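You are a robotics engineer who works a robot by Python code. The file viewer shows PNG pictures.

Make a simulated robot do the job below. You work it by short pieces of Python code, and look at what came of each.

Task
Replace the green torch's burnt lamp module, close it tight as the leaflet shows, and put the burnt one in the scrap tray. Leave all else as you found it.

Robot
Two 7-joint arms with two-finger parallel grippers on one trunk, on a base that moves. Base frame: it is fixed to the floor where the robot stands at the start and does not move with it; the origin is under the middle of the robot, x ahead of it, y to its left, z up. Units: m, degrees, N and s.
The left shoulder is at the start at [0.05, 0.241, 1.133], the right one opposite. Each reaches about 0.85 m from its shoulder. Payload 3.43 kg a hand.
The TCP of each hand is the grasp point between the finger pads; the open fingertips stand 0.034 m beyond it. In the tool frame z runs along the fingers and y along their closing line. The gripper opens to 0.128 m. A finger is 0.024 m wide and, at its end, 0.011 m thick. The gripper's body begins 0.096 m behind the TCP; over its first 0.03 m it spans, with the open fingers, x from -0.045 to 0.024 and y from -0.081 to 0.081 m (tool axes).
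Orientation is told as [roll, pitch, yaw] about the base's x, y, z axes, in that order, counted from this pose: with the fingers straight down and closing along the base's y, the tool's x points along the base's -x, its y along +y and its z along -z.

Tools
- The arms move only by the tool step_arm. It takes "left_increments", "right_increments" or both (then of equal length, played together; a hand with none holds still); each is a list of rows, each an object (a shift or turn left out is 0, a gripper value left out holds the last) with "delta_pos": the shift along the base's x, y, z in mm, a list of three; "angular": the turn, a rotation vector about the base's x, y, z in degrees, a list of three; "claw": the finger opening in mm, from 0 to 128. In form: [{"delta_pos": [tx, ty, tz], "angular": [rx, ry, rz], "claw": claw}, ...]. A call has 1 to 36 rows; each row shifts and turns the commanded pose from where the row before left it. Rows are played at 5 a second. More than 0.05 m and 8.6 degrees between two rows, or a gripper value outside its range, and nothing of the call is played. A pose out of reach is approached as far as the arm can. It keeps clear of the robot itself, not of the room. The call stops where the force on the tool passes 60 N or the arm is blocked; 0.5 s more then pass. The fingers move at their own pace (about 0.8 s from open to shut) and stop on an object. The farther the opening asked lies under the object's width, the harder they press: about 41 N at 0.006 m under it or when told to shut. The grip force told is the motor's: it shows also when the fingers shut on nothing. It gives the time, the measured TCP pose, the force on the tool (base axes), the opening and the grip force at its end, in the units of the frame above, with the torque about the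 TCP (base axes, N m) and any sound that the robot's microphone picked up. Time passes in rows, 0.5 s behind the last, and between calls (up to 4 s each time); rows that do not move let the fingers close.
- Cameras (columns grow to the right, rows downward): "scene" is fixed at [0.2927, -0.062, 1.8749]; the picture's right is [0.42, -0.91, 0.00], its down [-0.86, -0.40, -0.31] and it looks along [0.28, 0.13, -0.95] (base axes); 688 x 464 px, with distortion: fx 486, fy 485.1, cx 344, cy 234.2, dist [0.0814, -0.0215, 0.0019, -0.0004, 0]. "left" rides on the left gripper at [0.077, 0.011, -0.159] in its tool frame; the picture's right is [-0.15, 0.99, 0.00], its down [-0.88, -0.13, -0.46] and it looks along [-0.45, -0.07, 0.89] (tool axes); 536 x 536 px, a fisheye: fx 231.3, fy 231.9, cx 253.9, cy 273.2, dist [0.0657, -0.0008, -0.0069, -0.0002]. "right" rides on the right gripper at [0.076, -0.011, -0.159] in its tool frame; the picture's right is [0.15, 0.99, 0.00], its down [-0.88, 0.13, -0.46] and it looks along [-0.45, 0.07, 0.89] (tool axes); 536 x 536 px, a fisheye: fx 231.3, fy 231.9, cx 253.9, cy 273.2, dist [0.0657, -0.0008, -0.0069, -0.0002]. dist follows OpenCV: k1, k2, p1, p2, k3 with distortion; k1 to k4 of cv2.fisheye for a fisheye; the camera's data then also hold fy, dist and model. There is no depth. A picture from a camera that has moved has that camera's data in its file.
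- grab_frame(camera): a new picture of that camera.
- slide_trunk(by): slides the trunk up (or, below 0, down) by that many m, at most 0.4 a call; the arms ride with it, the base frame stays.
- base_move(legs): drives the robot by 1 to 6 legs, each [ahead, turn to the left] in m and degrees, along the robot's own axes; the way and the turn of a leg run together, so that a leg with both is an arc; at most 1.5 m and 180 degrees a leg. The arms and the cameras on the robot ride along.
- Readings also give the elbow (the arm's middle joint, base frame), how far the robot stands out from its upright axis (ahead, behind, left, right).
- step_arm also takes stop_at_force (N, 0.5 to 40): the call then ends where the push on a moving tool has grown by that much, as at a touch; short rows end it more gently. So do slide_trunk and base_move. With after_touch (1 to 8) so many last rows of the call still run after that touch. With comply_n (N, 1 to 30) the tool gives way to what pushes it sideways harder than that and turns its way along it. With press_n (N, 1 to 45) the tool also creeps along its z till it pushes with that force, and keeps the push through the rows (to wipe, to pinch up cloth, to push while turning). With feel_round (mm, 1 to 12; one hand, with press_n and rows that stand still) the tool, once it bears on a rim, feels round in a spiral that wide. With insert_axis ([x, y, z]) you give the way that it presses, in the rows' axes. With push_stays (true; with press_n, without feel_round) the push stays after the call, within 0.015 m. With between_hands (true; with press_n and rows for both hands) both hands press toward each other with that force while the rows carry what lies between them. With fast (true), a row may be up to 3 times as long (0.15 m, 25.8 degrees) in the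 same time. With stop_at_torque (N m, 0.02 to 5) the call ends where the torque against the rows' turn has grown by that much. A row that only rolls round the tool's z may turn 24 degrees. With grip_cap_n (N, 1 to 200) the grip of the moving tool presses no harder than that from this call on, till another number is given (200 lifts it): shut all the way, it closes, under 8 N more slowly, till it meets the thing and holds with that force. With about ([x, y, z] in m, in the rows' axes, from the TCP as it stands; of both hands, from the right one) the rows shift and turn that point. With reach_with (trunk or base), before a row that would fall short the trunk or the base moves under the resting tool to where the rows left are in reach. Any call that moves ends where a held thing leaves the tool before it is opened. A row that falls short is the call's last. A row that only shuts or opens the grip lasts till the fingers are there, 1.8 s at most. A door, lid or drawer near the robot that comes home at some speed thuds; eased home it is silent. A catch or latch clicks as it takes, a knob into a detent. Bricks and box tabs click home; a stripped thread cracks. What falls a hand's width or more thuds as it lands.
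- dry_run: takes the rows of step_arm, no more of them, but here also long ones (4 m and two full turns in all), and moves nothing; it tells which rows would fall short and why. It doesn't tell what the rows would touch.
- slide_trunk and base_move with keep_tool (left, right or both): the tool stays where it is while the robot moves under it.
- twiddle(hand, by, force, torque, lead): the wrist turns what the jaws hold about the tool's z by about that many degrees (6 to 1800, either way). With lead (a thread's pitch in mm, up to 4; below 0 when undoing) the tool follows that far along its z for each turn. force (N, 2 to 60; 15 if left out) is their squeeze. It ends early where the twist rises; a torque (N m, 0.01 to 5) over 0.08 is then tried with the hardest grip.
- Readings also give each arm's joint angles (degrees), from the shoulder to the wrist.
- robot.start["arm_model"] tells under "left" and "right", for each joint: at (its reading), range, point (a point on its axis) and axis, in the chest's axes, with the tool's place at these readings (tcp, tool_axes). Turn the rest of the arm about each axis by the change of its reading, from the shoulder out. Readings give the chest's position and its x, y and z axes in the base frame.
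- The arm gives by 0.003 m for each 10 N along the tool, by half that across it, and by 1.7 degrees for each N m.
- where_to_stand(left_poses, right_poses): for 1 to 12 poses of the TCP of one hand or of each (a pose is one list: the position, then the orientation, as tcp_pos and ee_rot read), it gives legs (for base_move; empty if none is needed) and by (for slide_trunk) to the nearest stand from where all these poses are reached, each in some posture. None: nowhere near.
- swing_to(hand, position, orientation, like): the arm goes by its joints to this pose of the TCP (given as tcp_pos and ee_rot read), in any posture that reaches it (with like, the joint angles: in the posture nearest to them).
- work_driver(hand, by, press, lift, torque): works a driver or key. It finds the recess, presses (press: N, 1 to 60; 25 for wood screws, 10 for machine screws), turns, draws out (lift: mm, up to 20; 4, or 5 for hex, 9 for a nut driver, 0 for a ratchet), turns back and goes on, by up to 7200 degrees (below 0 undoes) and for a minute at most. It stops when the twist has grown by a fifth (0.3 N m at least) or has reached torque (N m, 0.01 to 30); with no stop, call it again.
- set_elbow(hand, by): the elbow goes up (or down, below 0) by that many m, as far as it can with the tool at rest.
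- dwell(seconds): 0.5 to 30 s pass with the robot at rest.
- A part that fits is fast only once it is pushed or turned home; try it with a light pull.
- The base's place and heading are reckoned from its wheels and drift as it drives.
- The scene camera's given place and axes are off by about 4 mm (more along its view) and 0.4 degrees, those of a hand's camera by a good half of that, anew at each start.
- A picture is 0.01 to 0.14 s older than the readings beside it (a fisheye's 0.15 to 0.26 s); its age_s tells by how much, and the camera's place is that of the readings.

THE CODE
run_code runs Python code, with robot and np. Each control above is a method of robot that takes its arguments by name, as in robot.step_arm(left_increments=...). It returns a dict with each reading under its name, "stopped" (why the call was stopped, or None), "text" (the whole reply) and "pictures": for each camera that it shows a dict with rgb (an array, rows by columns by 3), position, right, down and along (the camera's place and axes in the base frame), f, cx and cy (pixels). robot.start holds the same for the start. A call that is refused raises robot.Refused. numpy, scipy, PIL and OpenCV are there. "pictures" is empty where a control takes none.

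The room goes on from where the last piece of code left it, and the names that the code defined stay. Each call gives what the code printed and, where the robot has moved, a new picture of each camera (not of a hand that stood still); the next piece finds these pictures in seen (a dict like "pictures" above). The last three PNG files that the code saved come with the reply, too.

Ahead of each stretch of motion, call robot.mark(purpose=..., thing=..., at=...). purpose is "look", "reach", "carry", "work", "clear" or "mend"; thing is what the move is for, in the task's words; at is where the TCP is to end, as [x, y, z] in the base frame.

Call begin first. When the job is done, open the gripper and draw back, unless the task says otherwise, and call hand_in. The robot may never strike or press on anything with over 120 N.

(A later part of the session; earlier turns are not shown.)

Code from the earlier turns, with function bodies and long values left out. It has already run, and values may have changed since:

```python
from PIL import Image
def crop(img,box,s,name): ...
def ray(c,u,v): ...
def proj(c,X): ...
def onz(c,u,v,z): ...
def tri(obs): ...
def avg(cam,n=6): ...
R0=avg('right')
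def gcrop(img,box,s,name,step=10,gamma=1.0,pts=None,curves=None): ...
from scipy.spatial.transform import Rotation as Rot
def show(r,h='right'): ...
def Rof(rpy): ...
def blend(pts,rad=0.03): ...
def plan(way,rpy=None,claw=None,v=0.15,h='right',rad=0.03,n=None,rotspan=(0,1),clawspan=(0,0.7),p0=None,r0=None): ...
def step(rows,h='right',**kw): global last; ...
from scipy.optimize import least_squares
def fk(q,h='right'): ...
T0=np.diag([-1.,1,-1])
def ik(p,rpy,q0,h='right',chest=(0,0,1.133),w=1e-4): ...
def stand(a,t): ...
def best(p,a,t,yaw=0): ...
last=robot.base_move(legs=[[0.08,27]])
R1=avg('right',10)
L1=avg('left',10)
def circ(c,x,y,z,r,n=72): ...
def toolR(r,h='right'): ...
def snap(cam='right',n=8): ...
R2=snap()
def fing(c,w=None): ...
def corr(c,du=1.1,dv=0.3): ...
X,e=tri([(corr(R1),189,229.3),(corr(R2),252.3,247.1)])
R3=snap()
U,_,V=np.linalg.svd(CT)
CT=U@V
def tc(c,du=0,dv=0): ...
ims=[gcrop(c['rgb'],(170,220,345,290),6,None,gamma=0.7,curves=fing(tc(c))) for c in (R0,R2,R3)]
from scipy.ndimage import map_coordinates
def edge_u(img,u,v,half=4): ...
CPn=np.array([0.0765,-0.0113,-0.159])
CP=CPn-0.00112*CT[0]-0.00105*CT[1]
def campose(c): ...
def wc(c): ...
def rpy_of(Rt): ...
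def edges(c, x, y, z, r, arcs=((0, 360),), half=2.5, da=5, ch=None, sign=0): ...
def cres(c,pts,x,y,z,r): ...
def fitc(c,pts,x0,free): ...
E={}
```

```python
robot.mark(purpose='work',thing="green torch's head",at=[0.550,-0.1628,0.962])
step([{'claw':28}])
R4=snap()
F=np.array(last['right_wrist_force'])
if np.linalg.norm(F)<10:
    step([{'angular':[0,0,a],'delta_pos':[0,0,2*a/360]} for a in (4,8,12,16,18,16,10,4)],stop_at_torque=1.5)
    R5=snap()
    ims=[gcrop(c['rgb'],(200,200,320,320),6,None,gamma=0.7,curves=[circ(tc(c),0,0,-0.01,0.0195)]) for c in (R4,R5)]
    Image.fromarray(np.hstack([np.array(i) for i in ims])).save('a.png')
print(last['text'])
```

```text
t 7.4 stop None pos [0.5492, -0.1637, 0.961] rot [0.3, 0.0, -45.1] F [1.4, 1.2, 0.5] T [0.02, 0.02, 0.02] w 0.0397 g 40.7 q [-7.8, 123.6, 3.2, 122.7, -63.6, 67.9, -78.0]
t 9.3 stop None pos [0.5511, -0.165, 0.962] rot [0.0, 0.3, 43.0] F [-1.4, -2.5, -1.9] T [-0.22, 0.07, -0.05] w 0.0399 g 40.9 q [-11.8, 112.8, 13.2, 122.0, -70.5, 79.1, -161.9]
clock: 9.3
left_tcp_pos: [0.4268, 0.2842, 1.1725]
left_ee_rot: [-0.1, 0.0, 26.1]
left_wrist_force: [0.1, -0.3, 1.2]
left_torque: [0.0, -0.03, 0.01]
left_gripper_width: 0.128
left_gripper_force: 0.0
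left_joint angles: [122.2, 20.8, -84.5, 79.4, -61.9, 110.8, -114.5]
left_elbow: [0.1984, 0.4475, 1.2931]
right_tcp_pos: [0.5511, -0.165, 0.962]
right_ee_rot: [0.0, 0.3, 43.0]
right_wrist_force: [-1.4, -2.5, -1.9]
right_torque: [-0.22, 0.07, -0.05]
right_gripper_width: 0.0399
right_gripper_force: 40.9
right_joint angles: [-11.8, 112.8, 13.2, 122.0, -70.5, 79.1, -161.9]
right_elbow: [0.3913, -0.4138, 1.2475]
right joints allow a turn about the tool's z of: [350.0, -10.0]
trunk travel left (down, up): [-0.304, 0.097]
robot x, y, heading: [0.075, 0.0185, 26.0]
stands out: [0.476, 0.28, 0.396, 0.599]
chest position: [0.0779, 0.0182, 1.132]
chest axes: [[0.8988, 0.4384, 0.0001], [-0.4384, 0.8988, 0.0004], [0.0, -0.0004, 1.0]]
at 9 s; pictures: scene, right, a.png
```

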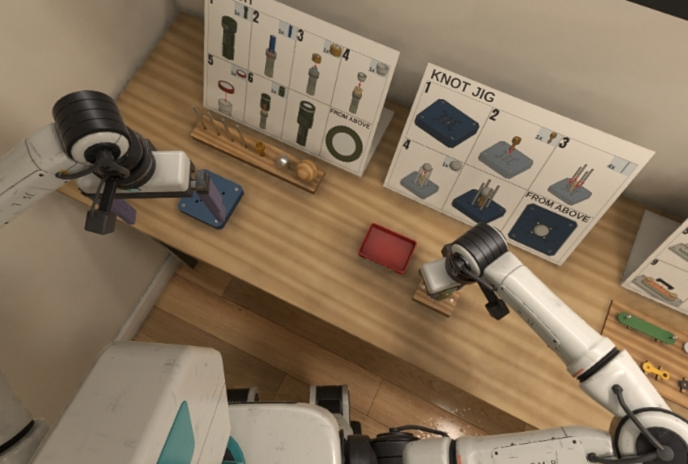

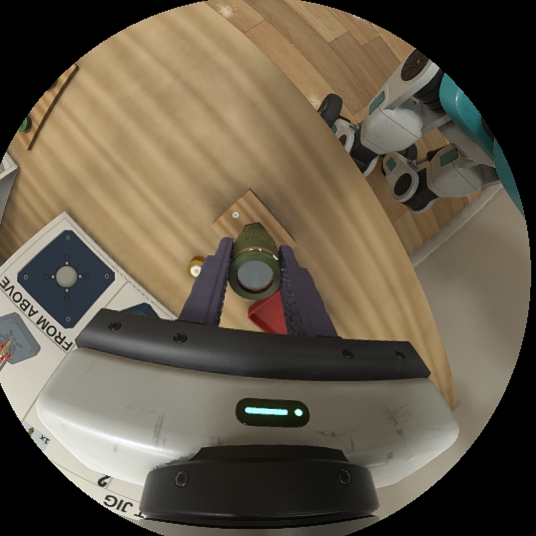

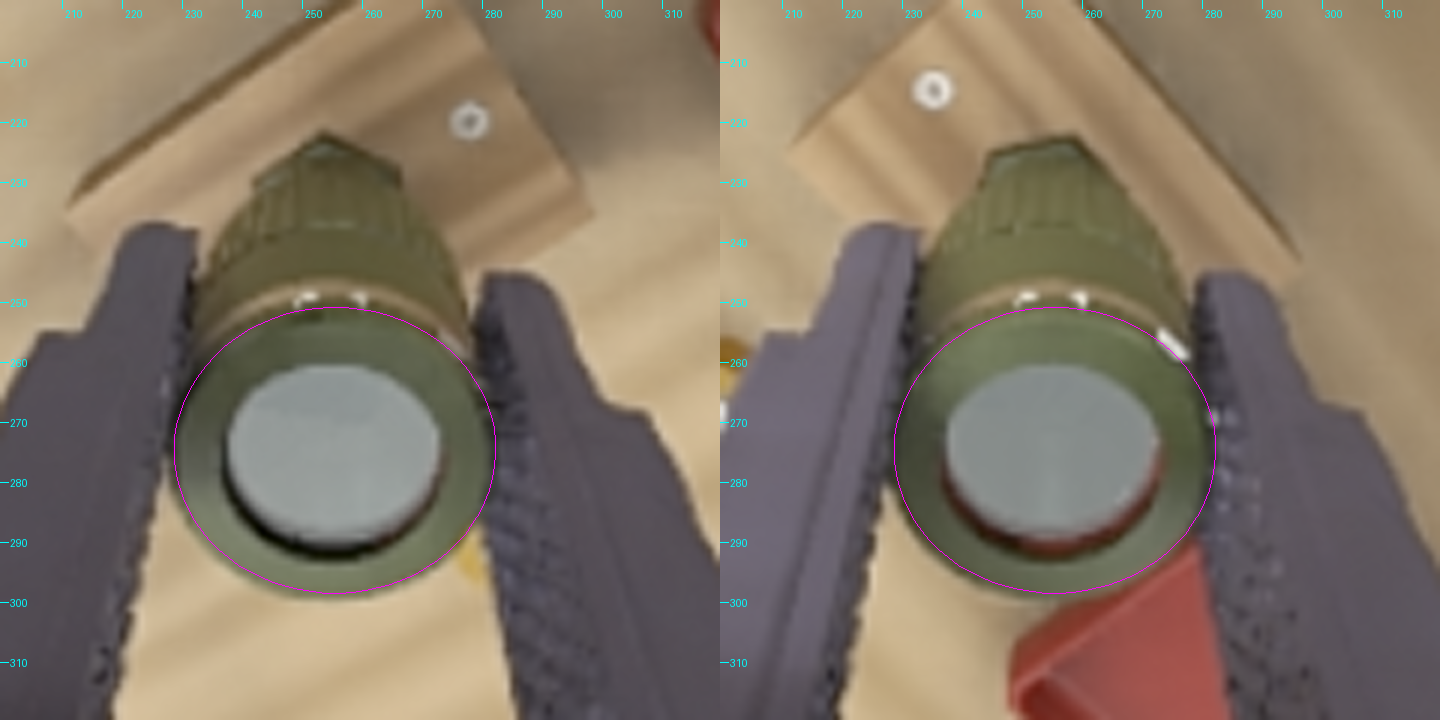

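```python
robot.mark(purpose='work',thing="green torch's head",at=[0.550,-0.164,0.968])
last=robot.twiddle(hand='right',by=-1080,force=20,lead=-2)
print(last['text'])
R6=snap()
ims=[gcrop(c['rgb'],(200,200,320,320),6,None,gamma=0.7,curves=[circ(tc(c),0,0,-0.01,0.0195)]) for c in (R5,R6)]
Image.fromarray(np.hstack([np.array(i) for i in ims])).save('a.png')
L2=snap('left')
ims=[gcrop(c['rgb'],(15,180,95,255),9,None,gamma=0.7) for c in (L1,L2)]
Image.fromarray(np.hstack([np.array(i) for i in ims])).save('b.png')
```

```text
clock: 59.5
left_tcp_pos: [0.4267, 0.2845, 1.1723]
left_ee_rot: [-0.1, 0.0, 26.1]
left_wrist_force: [0.5, 0.0, -0.3]
left_mean force: [0.26, 0.09, 0.38]
left_torque: [-0.02, 0.0, 0.01]
left_gripper_width: 0.128
left_gripper_force: 0.1
left_joint angles: [122.2, 20.8, -84.5, 79.4, -61.9, 110.8, -114.5]
left_elbow: [0.1984, 0.4475, 1.2931]
right_tcp_pos: [0.5517, -0.1637, 0.9693]
right_ee_rot: [-0.2, -0.2, -137.5]
right_wrist_force: [-0.2, -0.2, -0.7]
right_mean force: [0.52, 0.06, -0.75]
right_torque: [0.01, -0.01, 0.01]
right_gripper_width: 0.0612
right_gripper_force: 0.1
right_joint angles: [-7.6, 125.5, 3.1, 121.3, -61.0, 68.1, 12.4]
right_elbow: [0.3779, -0.384, 1.308]
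trunk travel left (down, up): [-0.304, 0.097]
robot x, y, heading: [0.075, 0.0185, 26.0]
stands out: [0.477, 0.28, 0.397, 0.567]
chest position: [0.0778, 0.0185, 1.132]
chest axes: [[0.8988, 0.4384, 0.0], [-0.4384, 0.8988, 0.0], [0.0, 0.0, 1.0]]
fingers rolled: -1080.0
strokes: 8
at 60 s; pictures: scene, right, a.png, b.png
```

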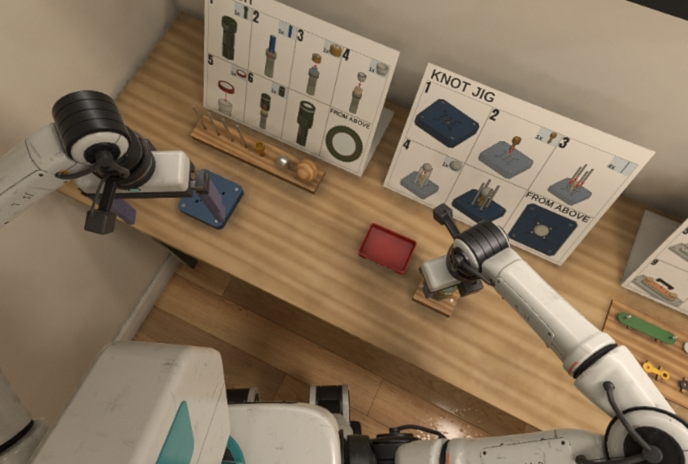

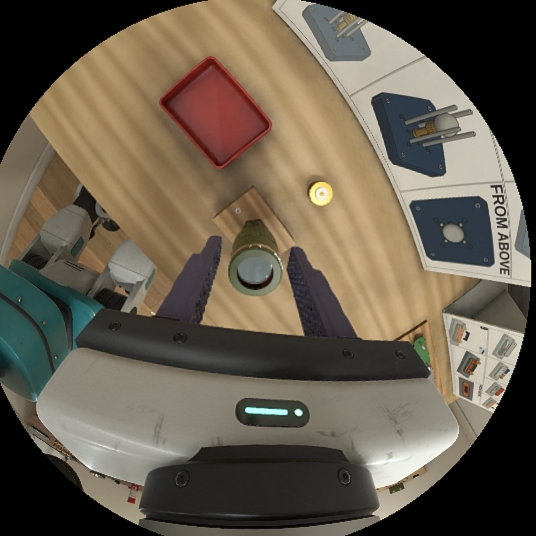

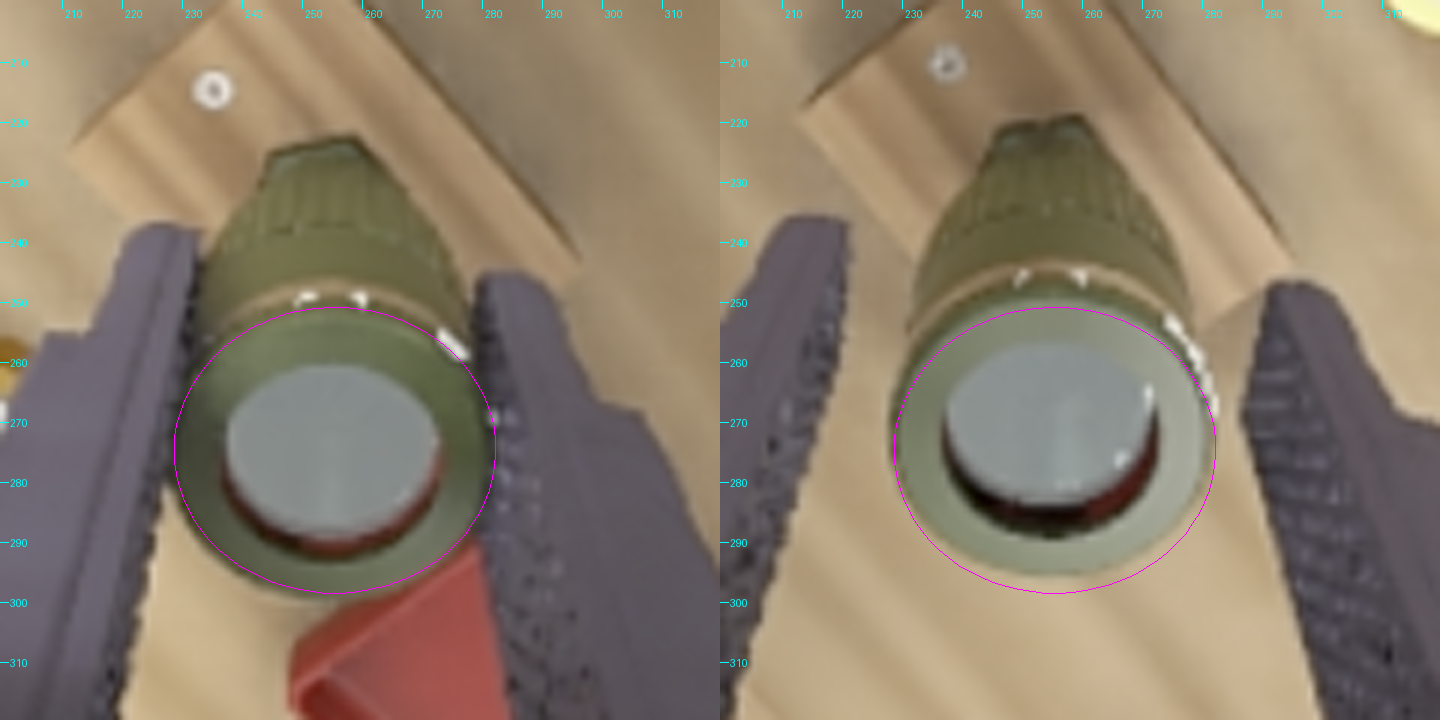

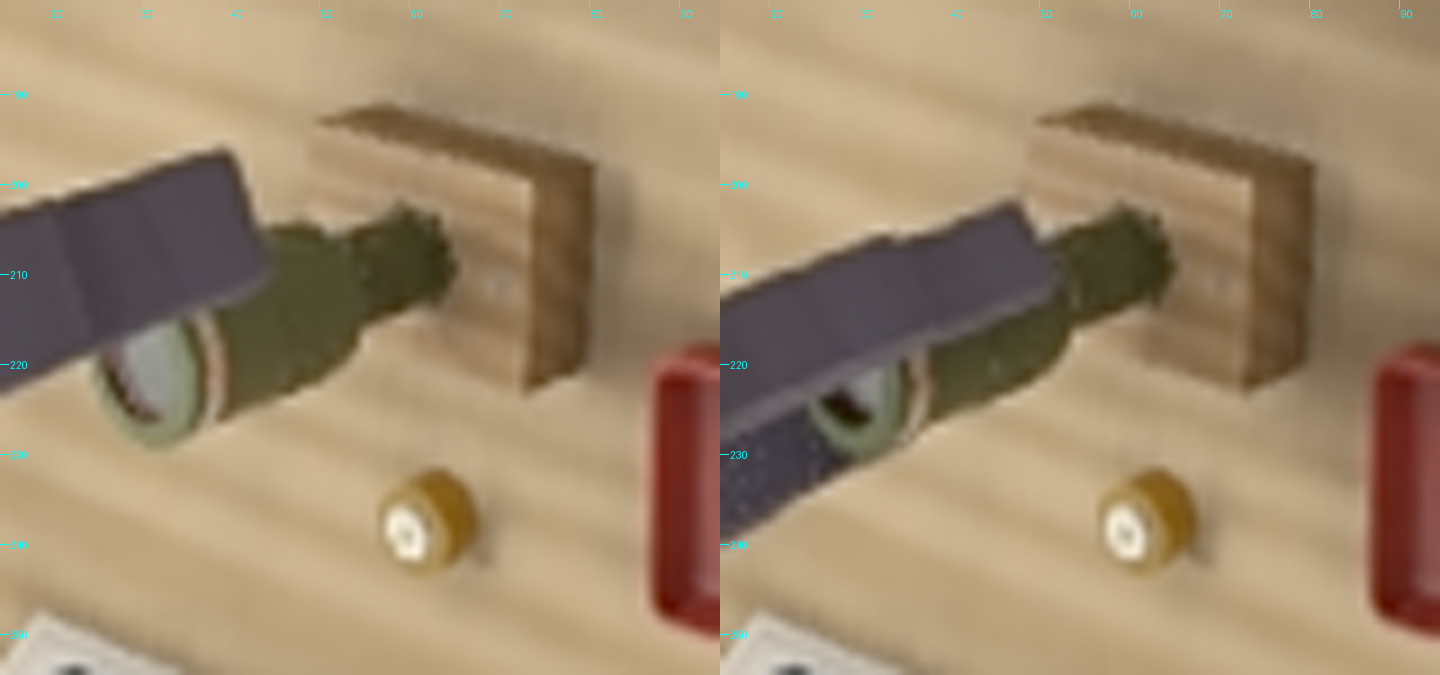

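```python
for c in (R3,R4,R5,R6):
    p,Rt=campose(c);print(p,rpy_of(Rt),c['tcp'])
w=tc(R6); e6=edges(w,0.001,0,-0.007,0.0198,((0,180),),half=3,ch=[1,0,-0.5])
for r in (0.0195,0.0198,0.02): print('tool',fitc(w,e6,[0,0,-0.01,r],[0,1,2]),fitc(wc(R6),e6,[0.55,-0.163,0.975,r],[0,1,2]))
# screws
print('screwL',tri([(wc(R1),220,223),(wc(R2),272.3,208.5),(wc(R3),278.2,219),(wc(R6),237.5,210)]))
print('screwR',tri([(wc(R1),188.6,201.8),(wc(R5),235.2,214.5)]))
print('spare',tri([(wc(R2),278.8,271.1),(wc(R3),285.4,290.2),(wc(R6),320.3,194.2),(wc(R5),195,270.5)]))
# shift of the silver band in the left camera
for c in (L1,L2):
    d=np.array([-0.93,0.37]); ts=np.arange(-5,5,0.05); out=[]
    for p0 in ([38.3,220.5],[38.2,222],[38,223.5]):
        q=np.array(p0)+ts[:,None]*d; g=map_coordinates(c['rgb'][:,:,0]-0.7*c['rgb'][:,:,1],[q[:,1],q[:,0]],order=3); out.append(ts[np.argmax(g)])
    print(out)
print(proj(L1,[[0.551,-0.143,0.966],[0.551,-0.143,0.976]]))
gcrop(R6['rgb'],(290,165,350,225),14,'a.png',gamma=1.5)
gcrop(R6['rgb'],(215,210,295,310),10,'b.png',gamma=0.7,pts=e6)
gcrop(R5['rgb'],(170,240,230,300),14,'c.png',gamma=1)
```

```text
[ 0.5482 -0.1629  0.961 ] [  0.1654  -0.042  -45.0941] [ 0.5505 -0.1629  0.962 ]
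[ 0.55   -0.1634  0.9627] [  0.2359  -0.0042 -45.1005] [ 0.5492 -0.1637  0.961 ]
[ 0.5491 -0.1645  0.9619] [ 0.0454  0.2965 42.9705] [ 0.5511 -0.165   0.962 ]
[ 0.5509 -0.1636  0.9695] [  -0.2652   -0.1917 -137.4663] [ 0.5517 -0.1637  0.9693]
tool (array([ 0.0035, -0.001 , -0.012 ,  0.0195]), 0.09415416072345517) (array([ 0.5528, -0.1605,  0.9814,  0.0195]), 0.09132604909013227)
tool (array([ 0.0024, -0.0008, -0.0097,  0.0198]), 0.0956057609190731) (array([ 0.5521, -0.1614,  0.9791,  0.0198]), 0.09273553306419872)
tool (array([ 0.0016, -0.0007, -0.0082,  0.02  ]), 0.09657359164141466) (array([ 0.5516, -0.162 ,  0.9776,  0.02  ]), 0.09367532879651011)
screwL (array([ 0.5513, -0.1316,  0.8705]), [0.0012958156200505288, 0.0001706988811092658, 0.001502377041448029, 0.00024312296359882695])
screwR (array([ 0.5517, -0.1953,  0.8676]), [0.0005551835196084604, 0.0005551835196082734])
spare (array([ 0.6346, -0.1758,  0.8677]), [0.0015396599153219808, 0.0022089568810326624, 0.0013829016544293755, 0.0019526868969779706])
[np.float64(-0.3000000000000167), np.float64(-0.3000000000000167), np.float64(-0.6500000000000155)]
[np.float64(1.6999999999999762), np.float64(1.2499999999999778), np.float64(1.2499999999999778)]
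[[ 38.8557 220.1348]
 [ 35.5143 221.5597]]
at 60 s; pictures: a.png, b.png, c.png
```

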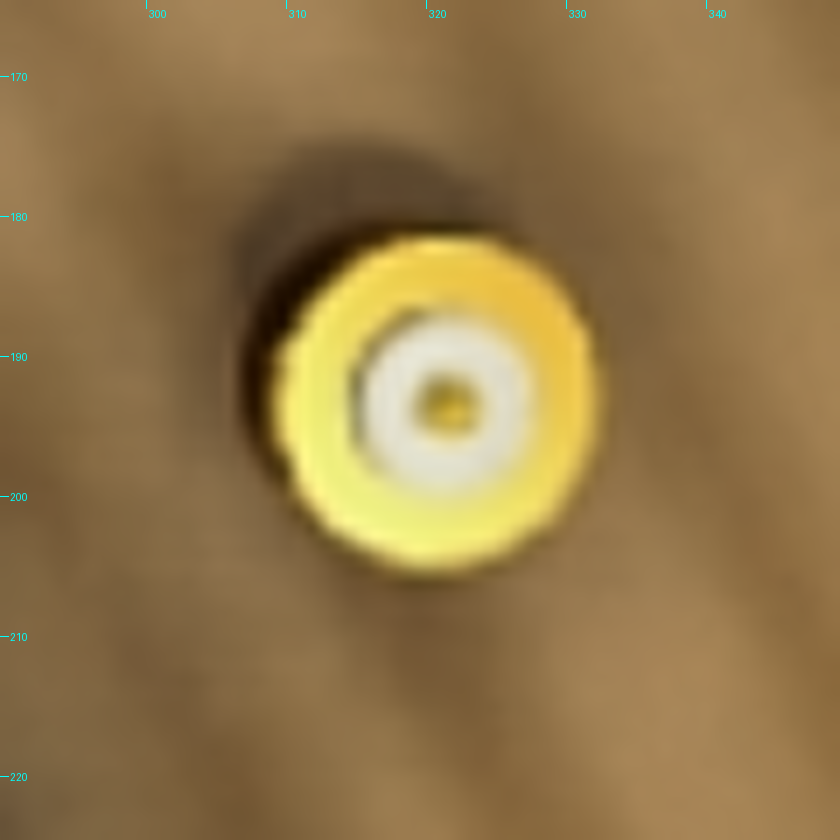

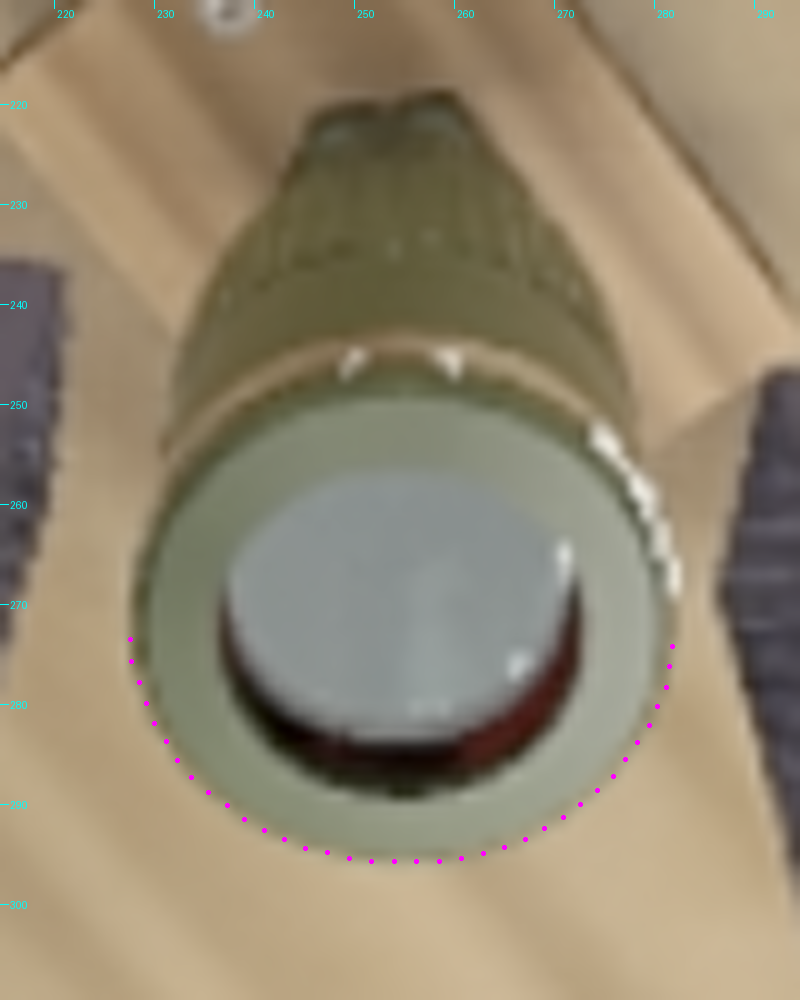

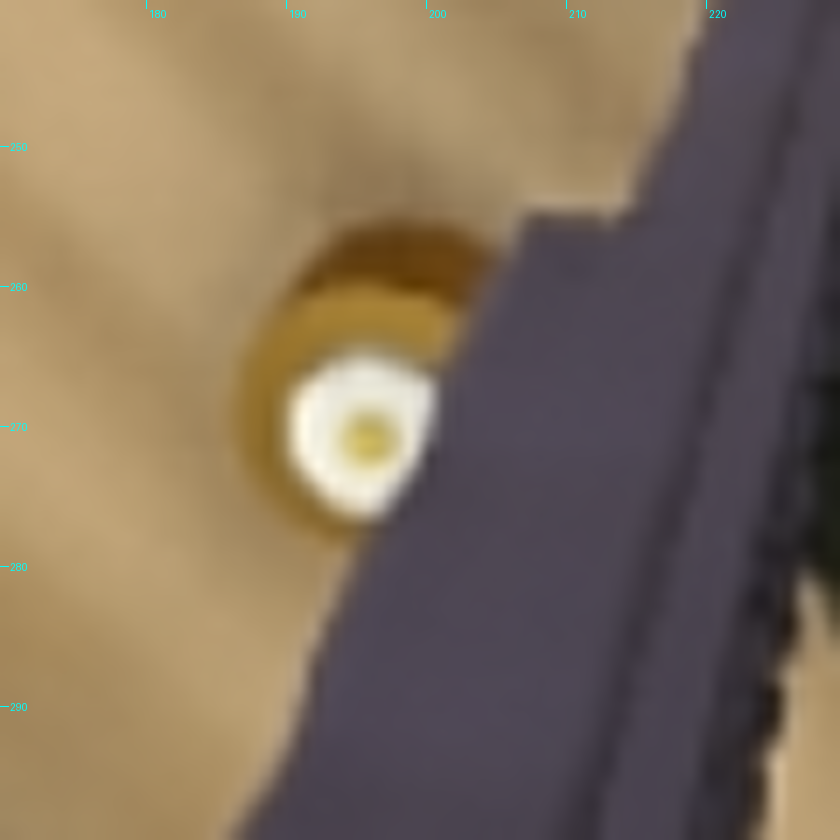

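```python
robot.mark(purpose='work',thing="green torch's head",at=[0.551,-0.1632,0.975])
step([{'claw':28,'delta_pos':[-0.2,0.5,0]},{},{},{},{}],grip_cap_n=25)
R7=snap()
step([{'angular':[0,0,a],'delta_pos':[0,0,1.5*a/360]} for a in (8,16,22,23,23,22,16,7.5)],stop_at_torque=0.8)
R8=snap()
step([{'delta_pos':[0,0,1.2]}]*5,stop_at_force=5)
R9=snap();L3=snap('left')
ims=[gcrop(c['rgb'],(210,200,300,320),5,None,gamma=0.7,curves=[circ(tc(c),0,0,-0.01,0.0195)]) for c in (R7,R8,R9)]
Image.fromarray(np.hstack([np.array(i) for i in ims])).save('a.png')
ims=[gcrop(c['rgb'],(15,180,95,255),9,None,gamma=0.6) for c in (L1,L3)]
Image.fromarray(np.hstack([np.array(i) for i in ims])).save('b.png')
```

```text
t 61.7 stop None pos [0.5517, -0.1631, 0.9699] rot [-0.1, -0.2, -137.5] F [-0.4, -0.4, -0.3] T [0.0, 0.0, 0.0] w 0.04 g 22.9 q [-7.5, 125.6, 3.0, 121.6, -61.1, 68.1, 12.7]
t 63.7 stop None pos [0.5514, -0.1644, 0.9709] rot [-0.1, -0.2, 0.2] F [-0.5, 0.4, -0.3] T [0.0, 0.03, -0.03] w 0.04 g 22.7 q [-13.2, 109.9, 17.8, 121.8, -71.8, 83.0, -118.1]
t 65.1 stop None pos [0.5526, -0.163, 0.9747] rot [-0.2, 0.0, 0.0] F [-0.4, -0.4, -3.5] T [-0.07, 0.11, -0.01] w 0.04 g 22.5 q [-13.2, 110.6, 18.3, 121.3, -70.8, 83.4, -118.1]
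at 65 s; pictures: scene, right, a.png, b.png
```

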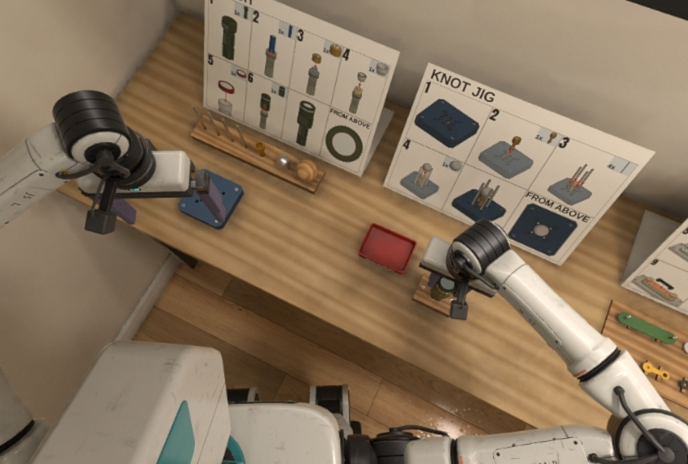

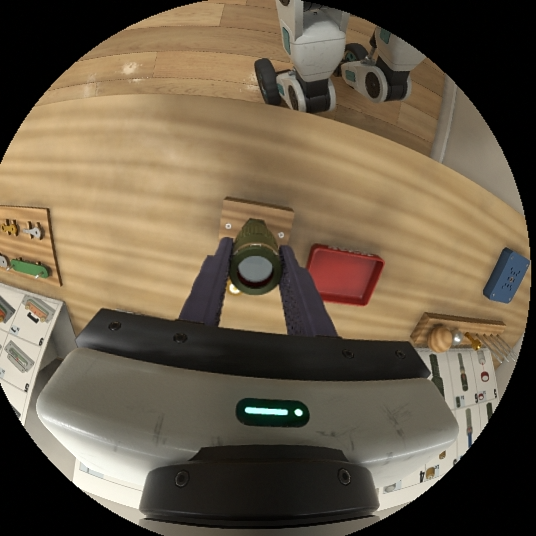

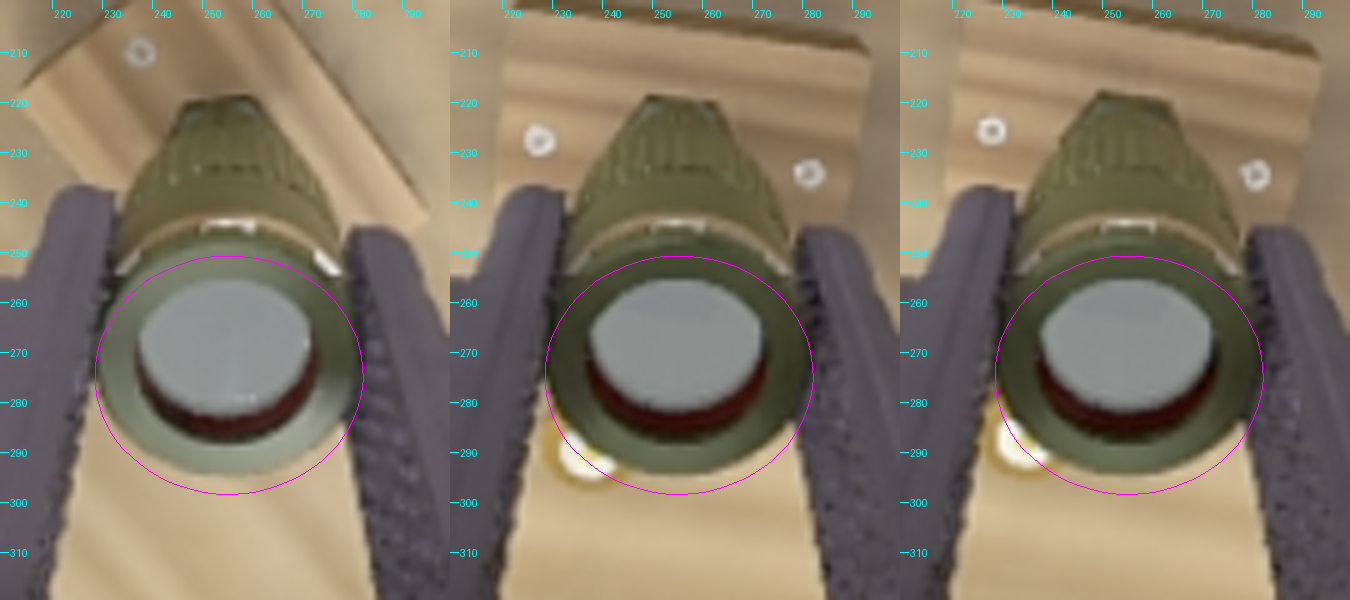

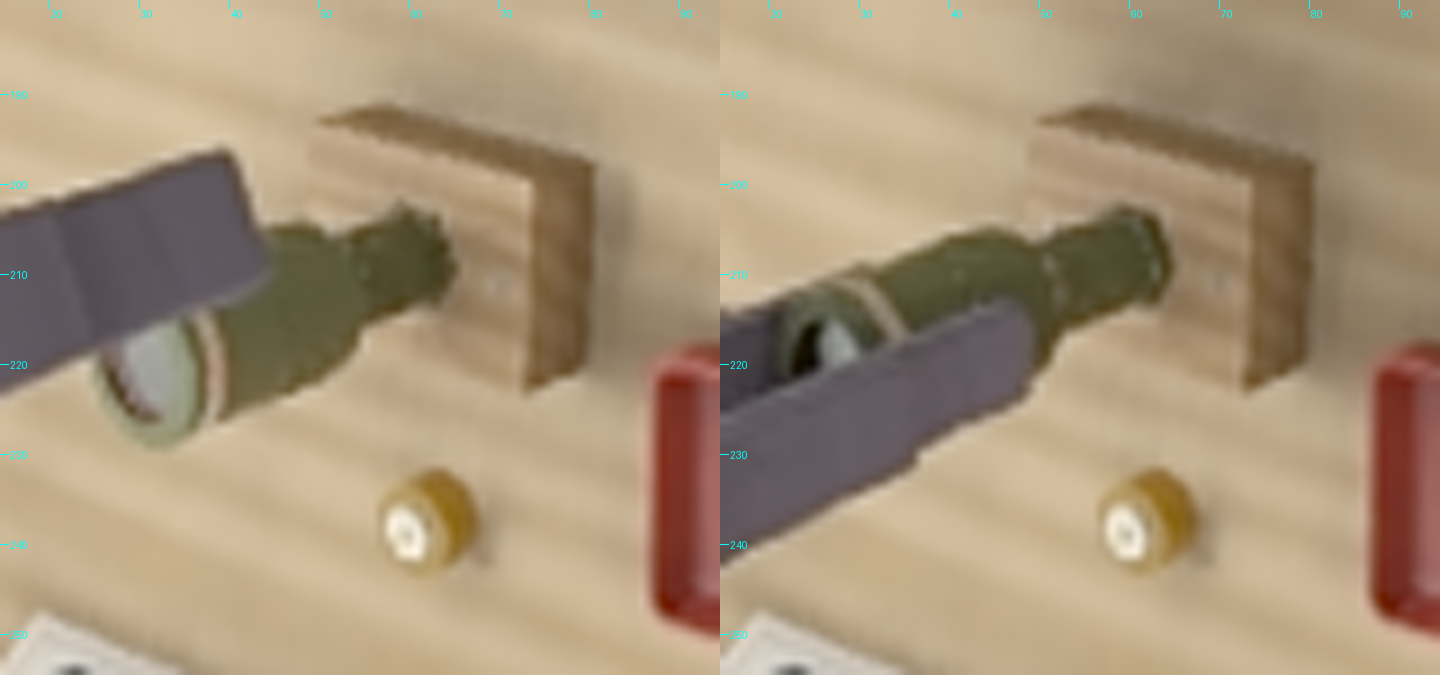

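```python
robot.mark(purpose='work',thing="green torch's head",at=[0.551,-0.1635,0.974])
step([{'delta_pos':[-0.1,0,-2]}]*3,stop_at_force=7)
last=robot.twiddle(hand='right',by=-720,force=20,lead=-1.5)
print(last['text'])
R10=snap();L4=snap('left')
ims=[gcrop(c['rgb'],(200,200,320,320),6,None,gamma=0.7,curves=[circ(tc(c),0,0,-0.01,0.0195)]) for c in (R8,R10)]
Image.fromarray(np.hstack([np.array(i) for i in ims])).save('a.png')
ims=[gcrop(c['rgb'],(15,180,95,255),9,None,gamma=0.6) for c in (L1,L4)]
Image.fromarray(np.hstack([np.array(i) for i in ims])).save('b.png')
```

```text
t 66.1 stop None pos [0.5516, -0.1635, 0.9702] rot [-0.4, -0.3, 0.0] F [0.3, -1.7, -0.5] T [-0.17, -0.01, -0.06] w 0.04 g 22.9 q [-13.6, 110.5, 18.0, 121.9, -71.6, 82.7, -117.6]
clock: 76.2
left_tcp_pos: [0.4268, 0.2846, 1.1723]
left_ee_rot: [-0.1, 0.0, 26.1]
left_wrist_force: [-1.4, -0.7, 1.0]
left_torque: [0.01, -0.03, 0.0]
left_gripper_width: 0.128
left_gripper_force: 0.1
left_joint angles: [122.2, 20.8, -84.5, 79.4, -61.9, 110.8, -114.5]
left_elbow: [0.1984, 0.4475, 1.2931]
right_tcp_pos: [0.551, -0.1625, 0.9756]
right_ee_rot: [-0.4, -0.1, 30.2]
right_wrist_force: [0.2, 0.4, -0.2]
right_torque: [0.01, -0.01, 0.0]
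right_gripper_width: 0.04
right_gripper_force: 20.2
right_joint angles: [-14.2, 108.8, 20.6, 121.9, -72.2, 85.0, -147.4]
right_elbow: [0.3971, -0.4213, 1.2306]
trunk travel left (down, up): [-0.304, 0.097]
robot x, y, heading: [0.075, 0.0185, 26.0]
stands out: [0.477, 0.28, 0.397, 0.604]
chest position: [0.0779, 0.0185, 1.132]
chest axes: [[0.8988, 0.4384, 0.0], [-0.4384, 0.8988, 0.0], [0.0, 0.0, 1.0]]
fingers rolled: -210.0
strokes: 2
stopped: it has come off its thread and is still held
at 76 s; pictures: scene, right, a.png, b.png
```

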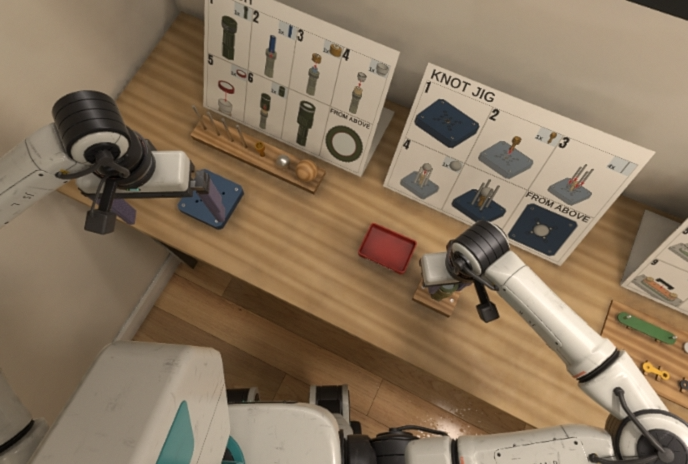

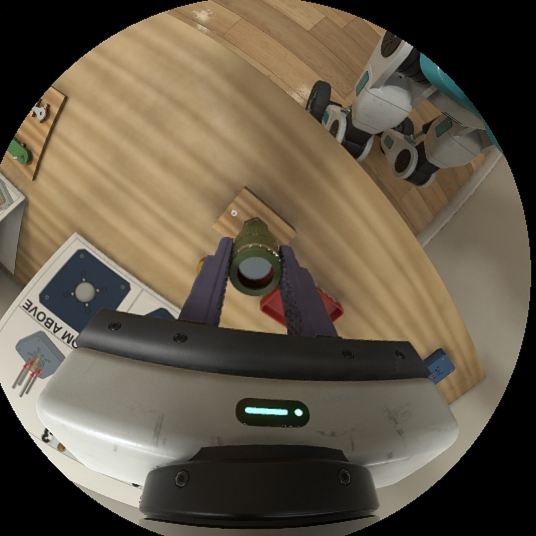

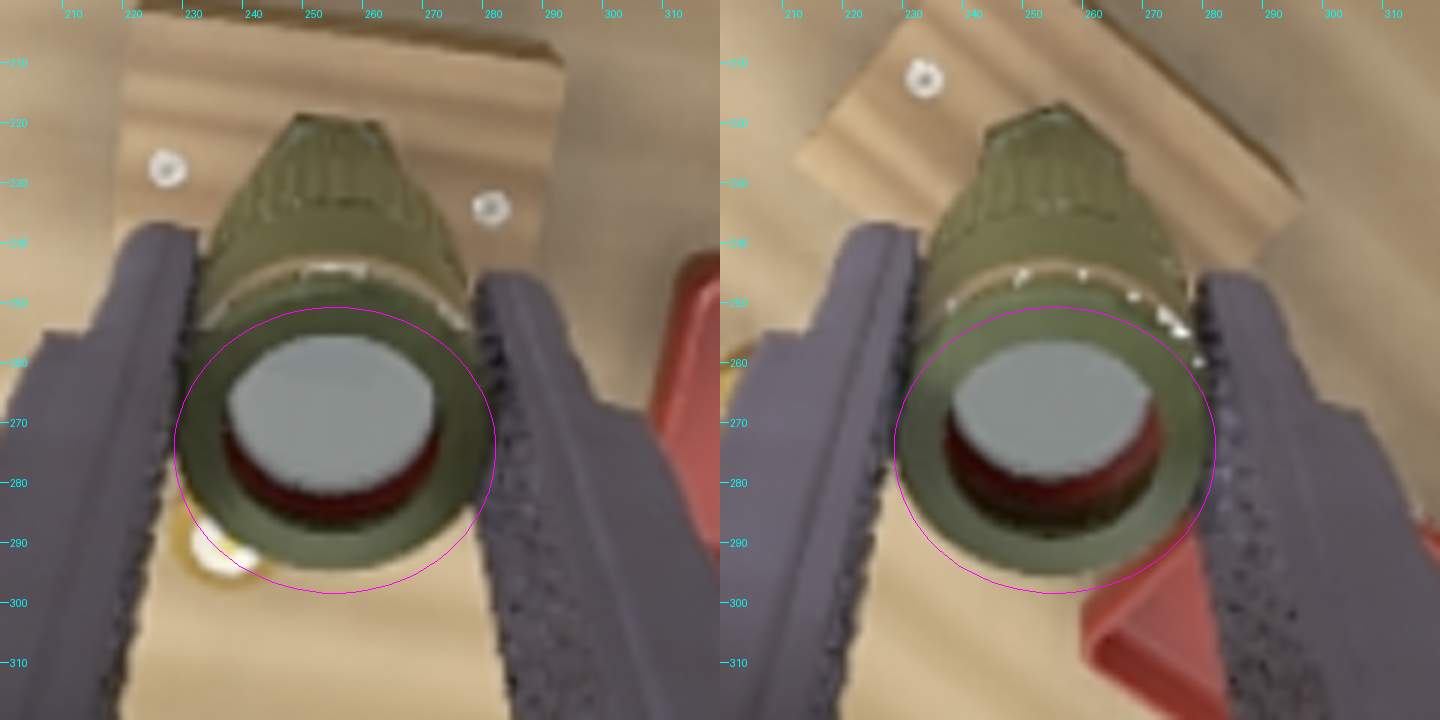

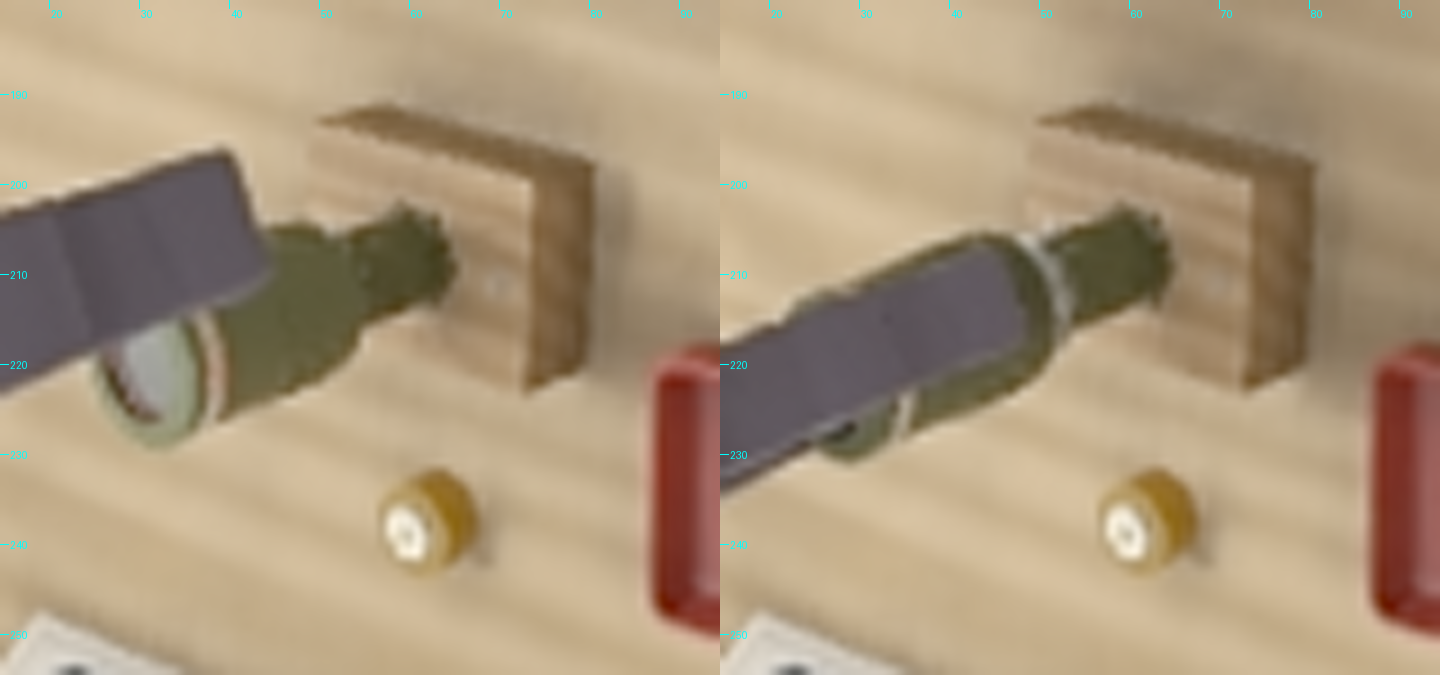

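```python
print(campose(R10)[0])
robot.mark(purpose='carry',thing="green torch's head",at=[0.53,-0.30,0.897])
step([{'delta_pos':[0,0,d]} for d in [2,4]+[5]*11+[3]],stop_at_force=5)
R11=snap();L5=snap('left');S5=snap('scene')
gcrop(R11['rgb'],(200,170,320,320),6,'a.png',gamma=0.7)
ims=[gcrop(c['rgb'],(5,180,85,255),9,None,gamma=0.7) for c in (L1,L5)]
Image.fromarray(np.hstack([np.array(i) for i in ims])).save('b.png')
gcrop(S5['rgb'],(400,250,480,325),10,'c.png',gamma=0.7)
```

```text
[ 0.551  -0.1629  0.9769]
t 79.4 stop None pos [0.5512, -0.1618, 1.0399] rot [-0.4, -0.1, 30.2] F [0.2, 0.0, -0.6] T [-0.02, 0.0, 0.01] w 0.04 g 24.5 q [-9.4, 113.0, 25.0, 117.1, -63.7, 92.0, -149.7]
at 79 s; pictures: scene, right, a.png, b.png, c.png
```

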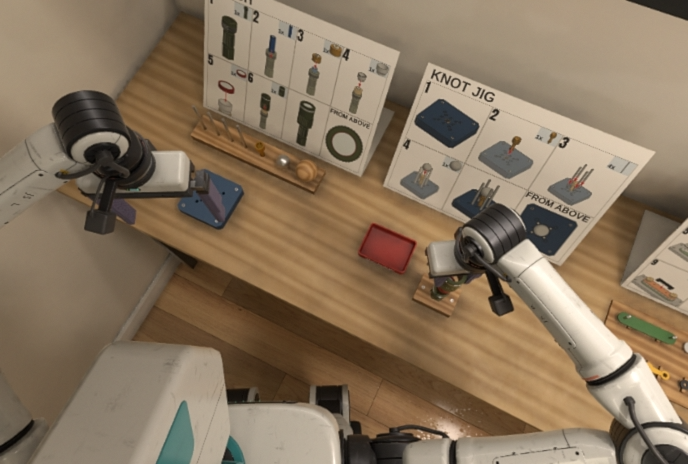

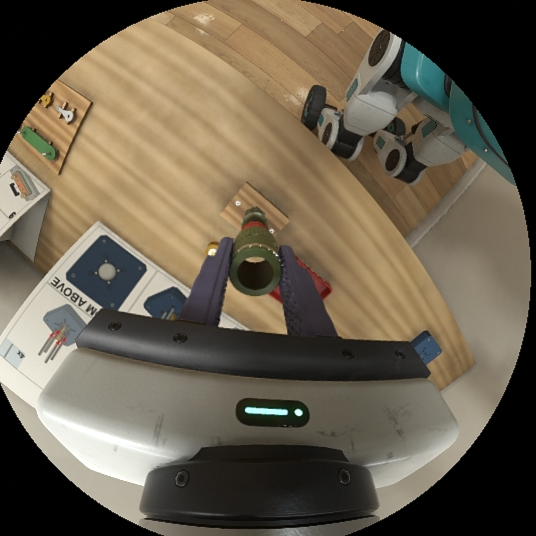

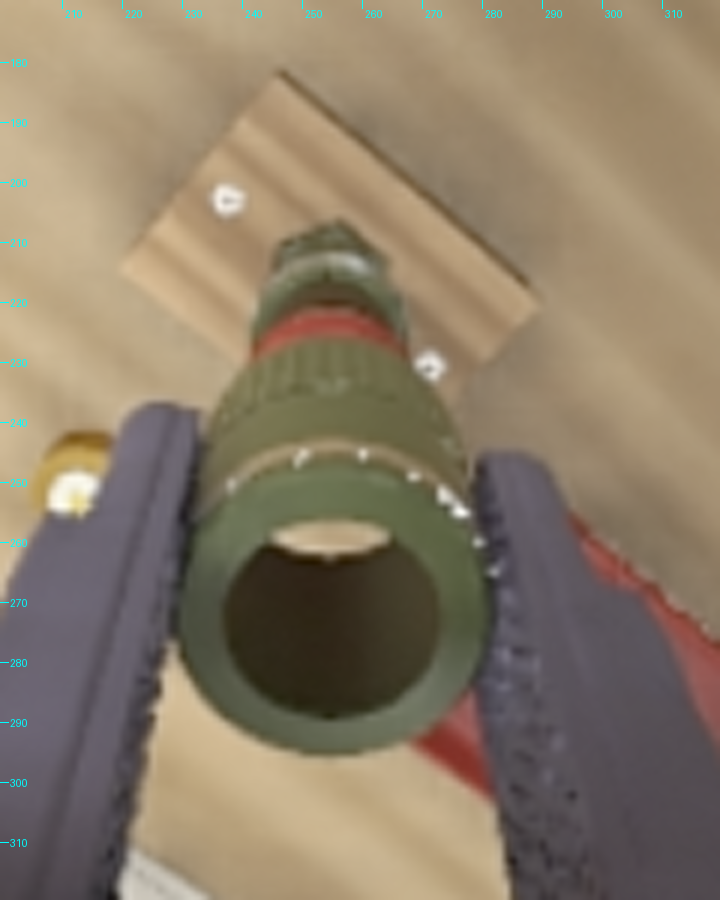

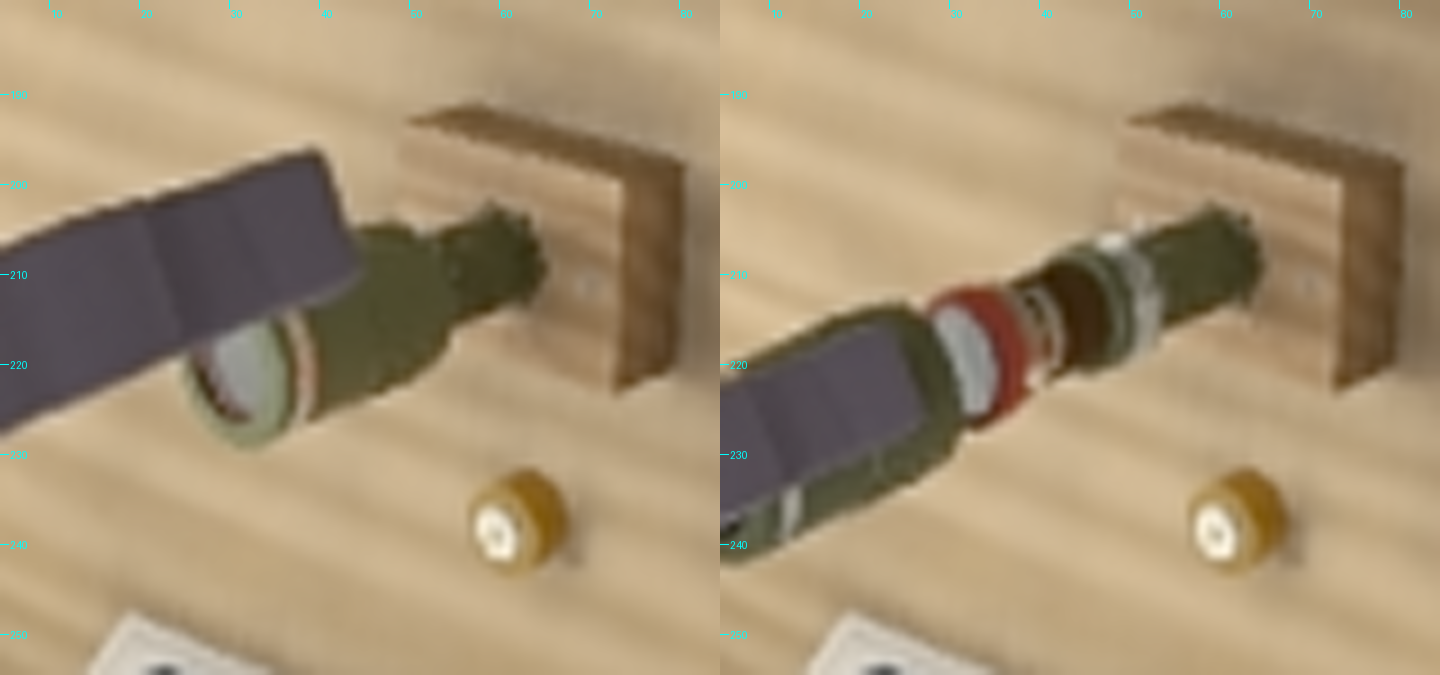

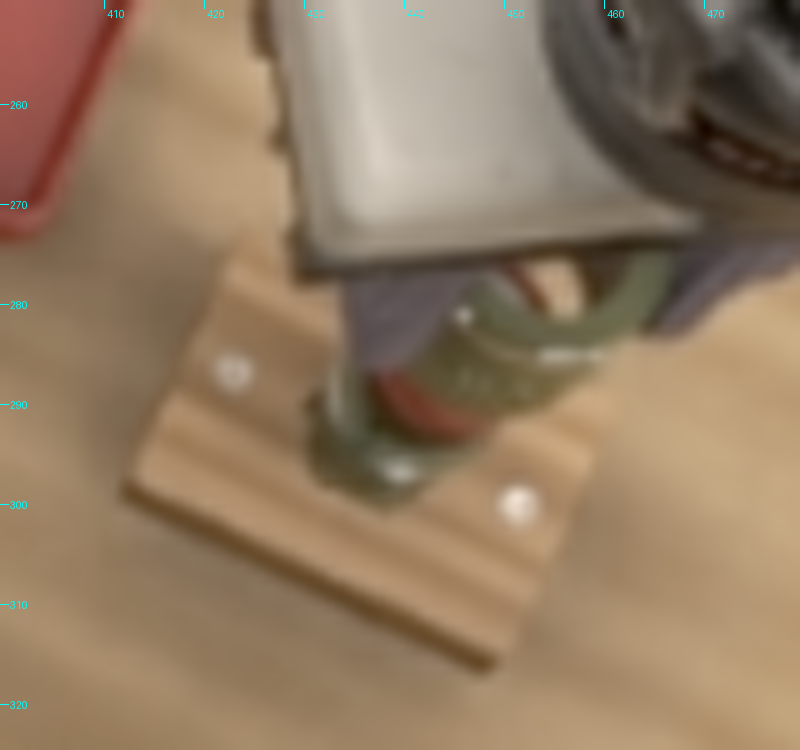

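```python
print(campose(R11)[0])
HP=[0.56,-0.35]
robot.mark(purpose='carry',thing="green torch's head",at=HP+[0.897])
rows=plan([HP+[1.045],HP+[0.915]],[0,0,0],v=0.15,rad=0.09)
t=robot.dry_run(right_increments=rows+[{'delta_pos':[0,0,-30]}])['text'];print(t)
if 'every row' in t:
    step(rows)
    step([{'delta_pos':[0,0,-d]} for d in [4,4,3]+[2]*10],stop_at_force=3)
    R12=snap();L6=snap('left',14);S6=snap('scene')
    print(campose(R12)[0])
    gcrop(R12['rgb'],(360,240,480,360),8,'a.png',gamma=0.7)
    gcrop(L6['rgb'],(20,190,80,240),18,'b.png',gamma=0.7)
    gcrop(S6['rgb'],(400,250,480,325),10,'c.png',gamma=0.7)
```

```text
[ 0.5515 -0.1633  1.0412]
every row is in reach
t 82.3 stop None pos [0.5608, -0.3523, 0.9136] rot [-0.1, 0.2, 0.2] F [0.7, -0.3, -1.2] T [0.05, -0.01, 0.0] w 0.0403 g 24.2 q [41.4, 114.9, -54.3, 111.5, -76.0, 74.3, -153.3]
t 84.9 stop stopped in row 10 (right hand): the force on the tool changed by as much as was asked; the commanded pose now lies on the row's line, as far along as the tool got pos [0.5603, -0.3513, 0.895] rot [-0.1, 0.2, 0.2] F [0.7, 0.2, 0.5] T [0.01, 0.04, -0.05] w 0.0403 g 24.2 q [40.4, 113.8, -56.7, 111.7, -77.7, 71.2, -152.7]
[ 0.5611 -0.3514  0.8956]
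at 85 s; pictures: scene, right, a.png, b.png, c.png
```

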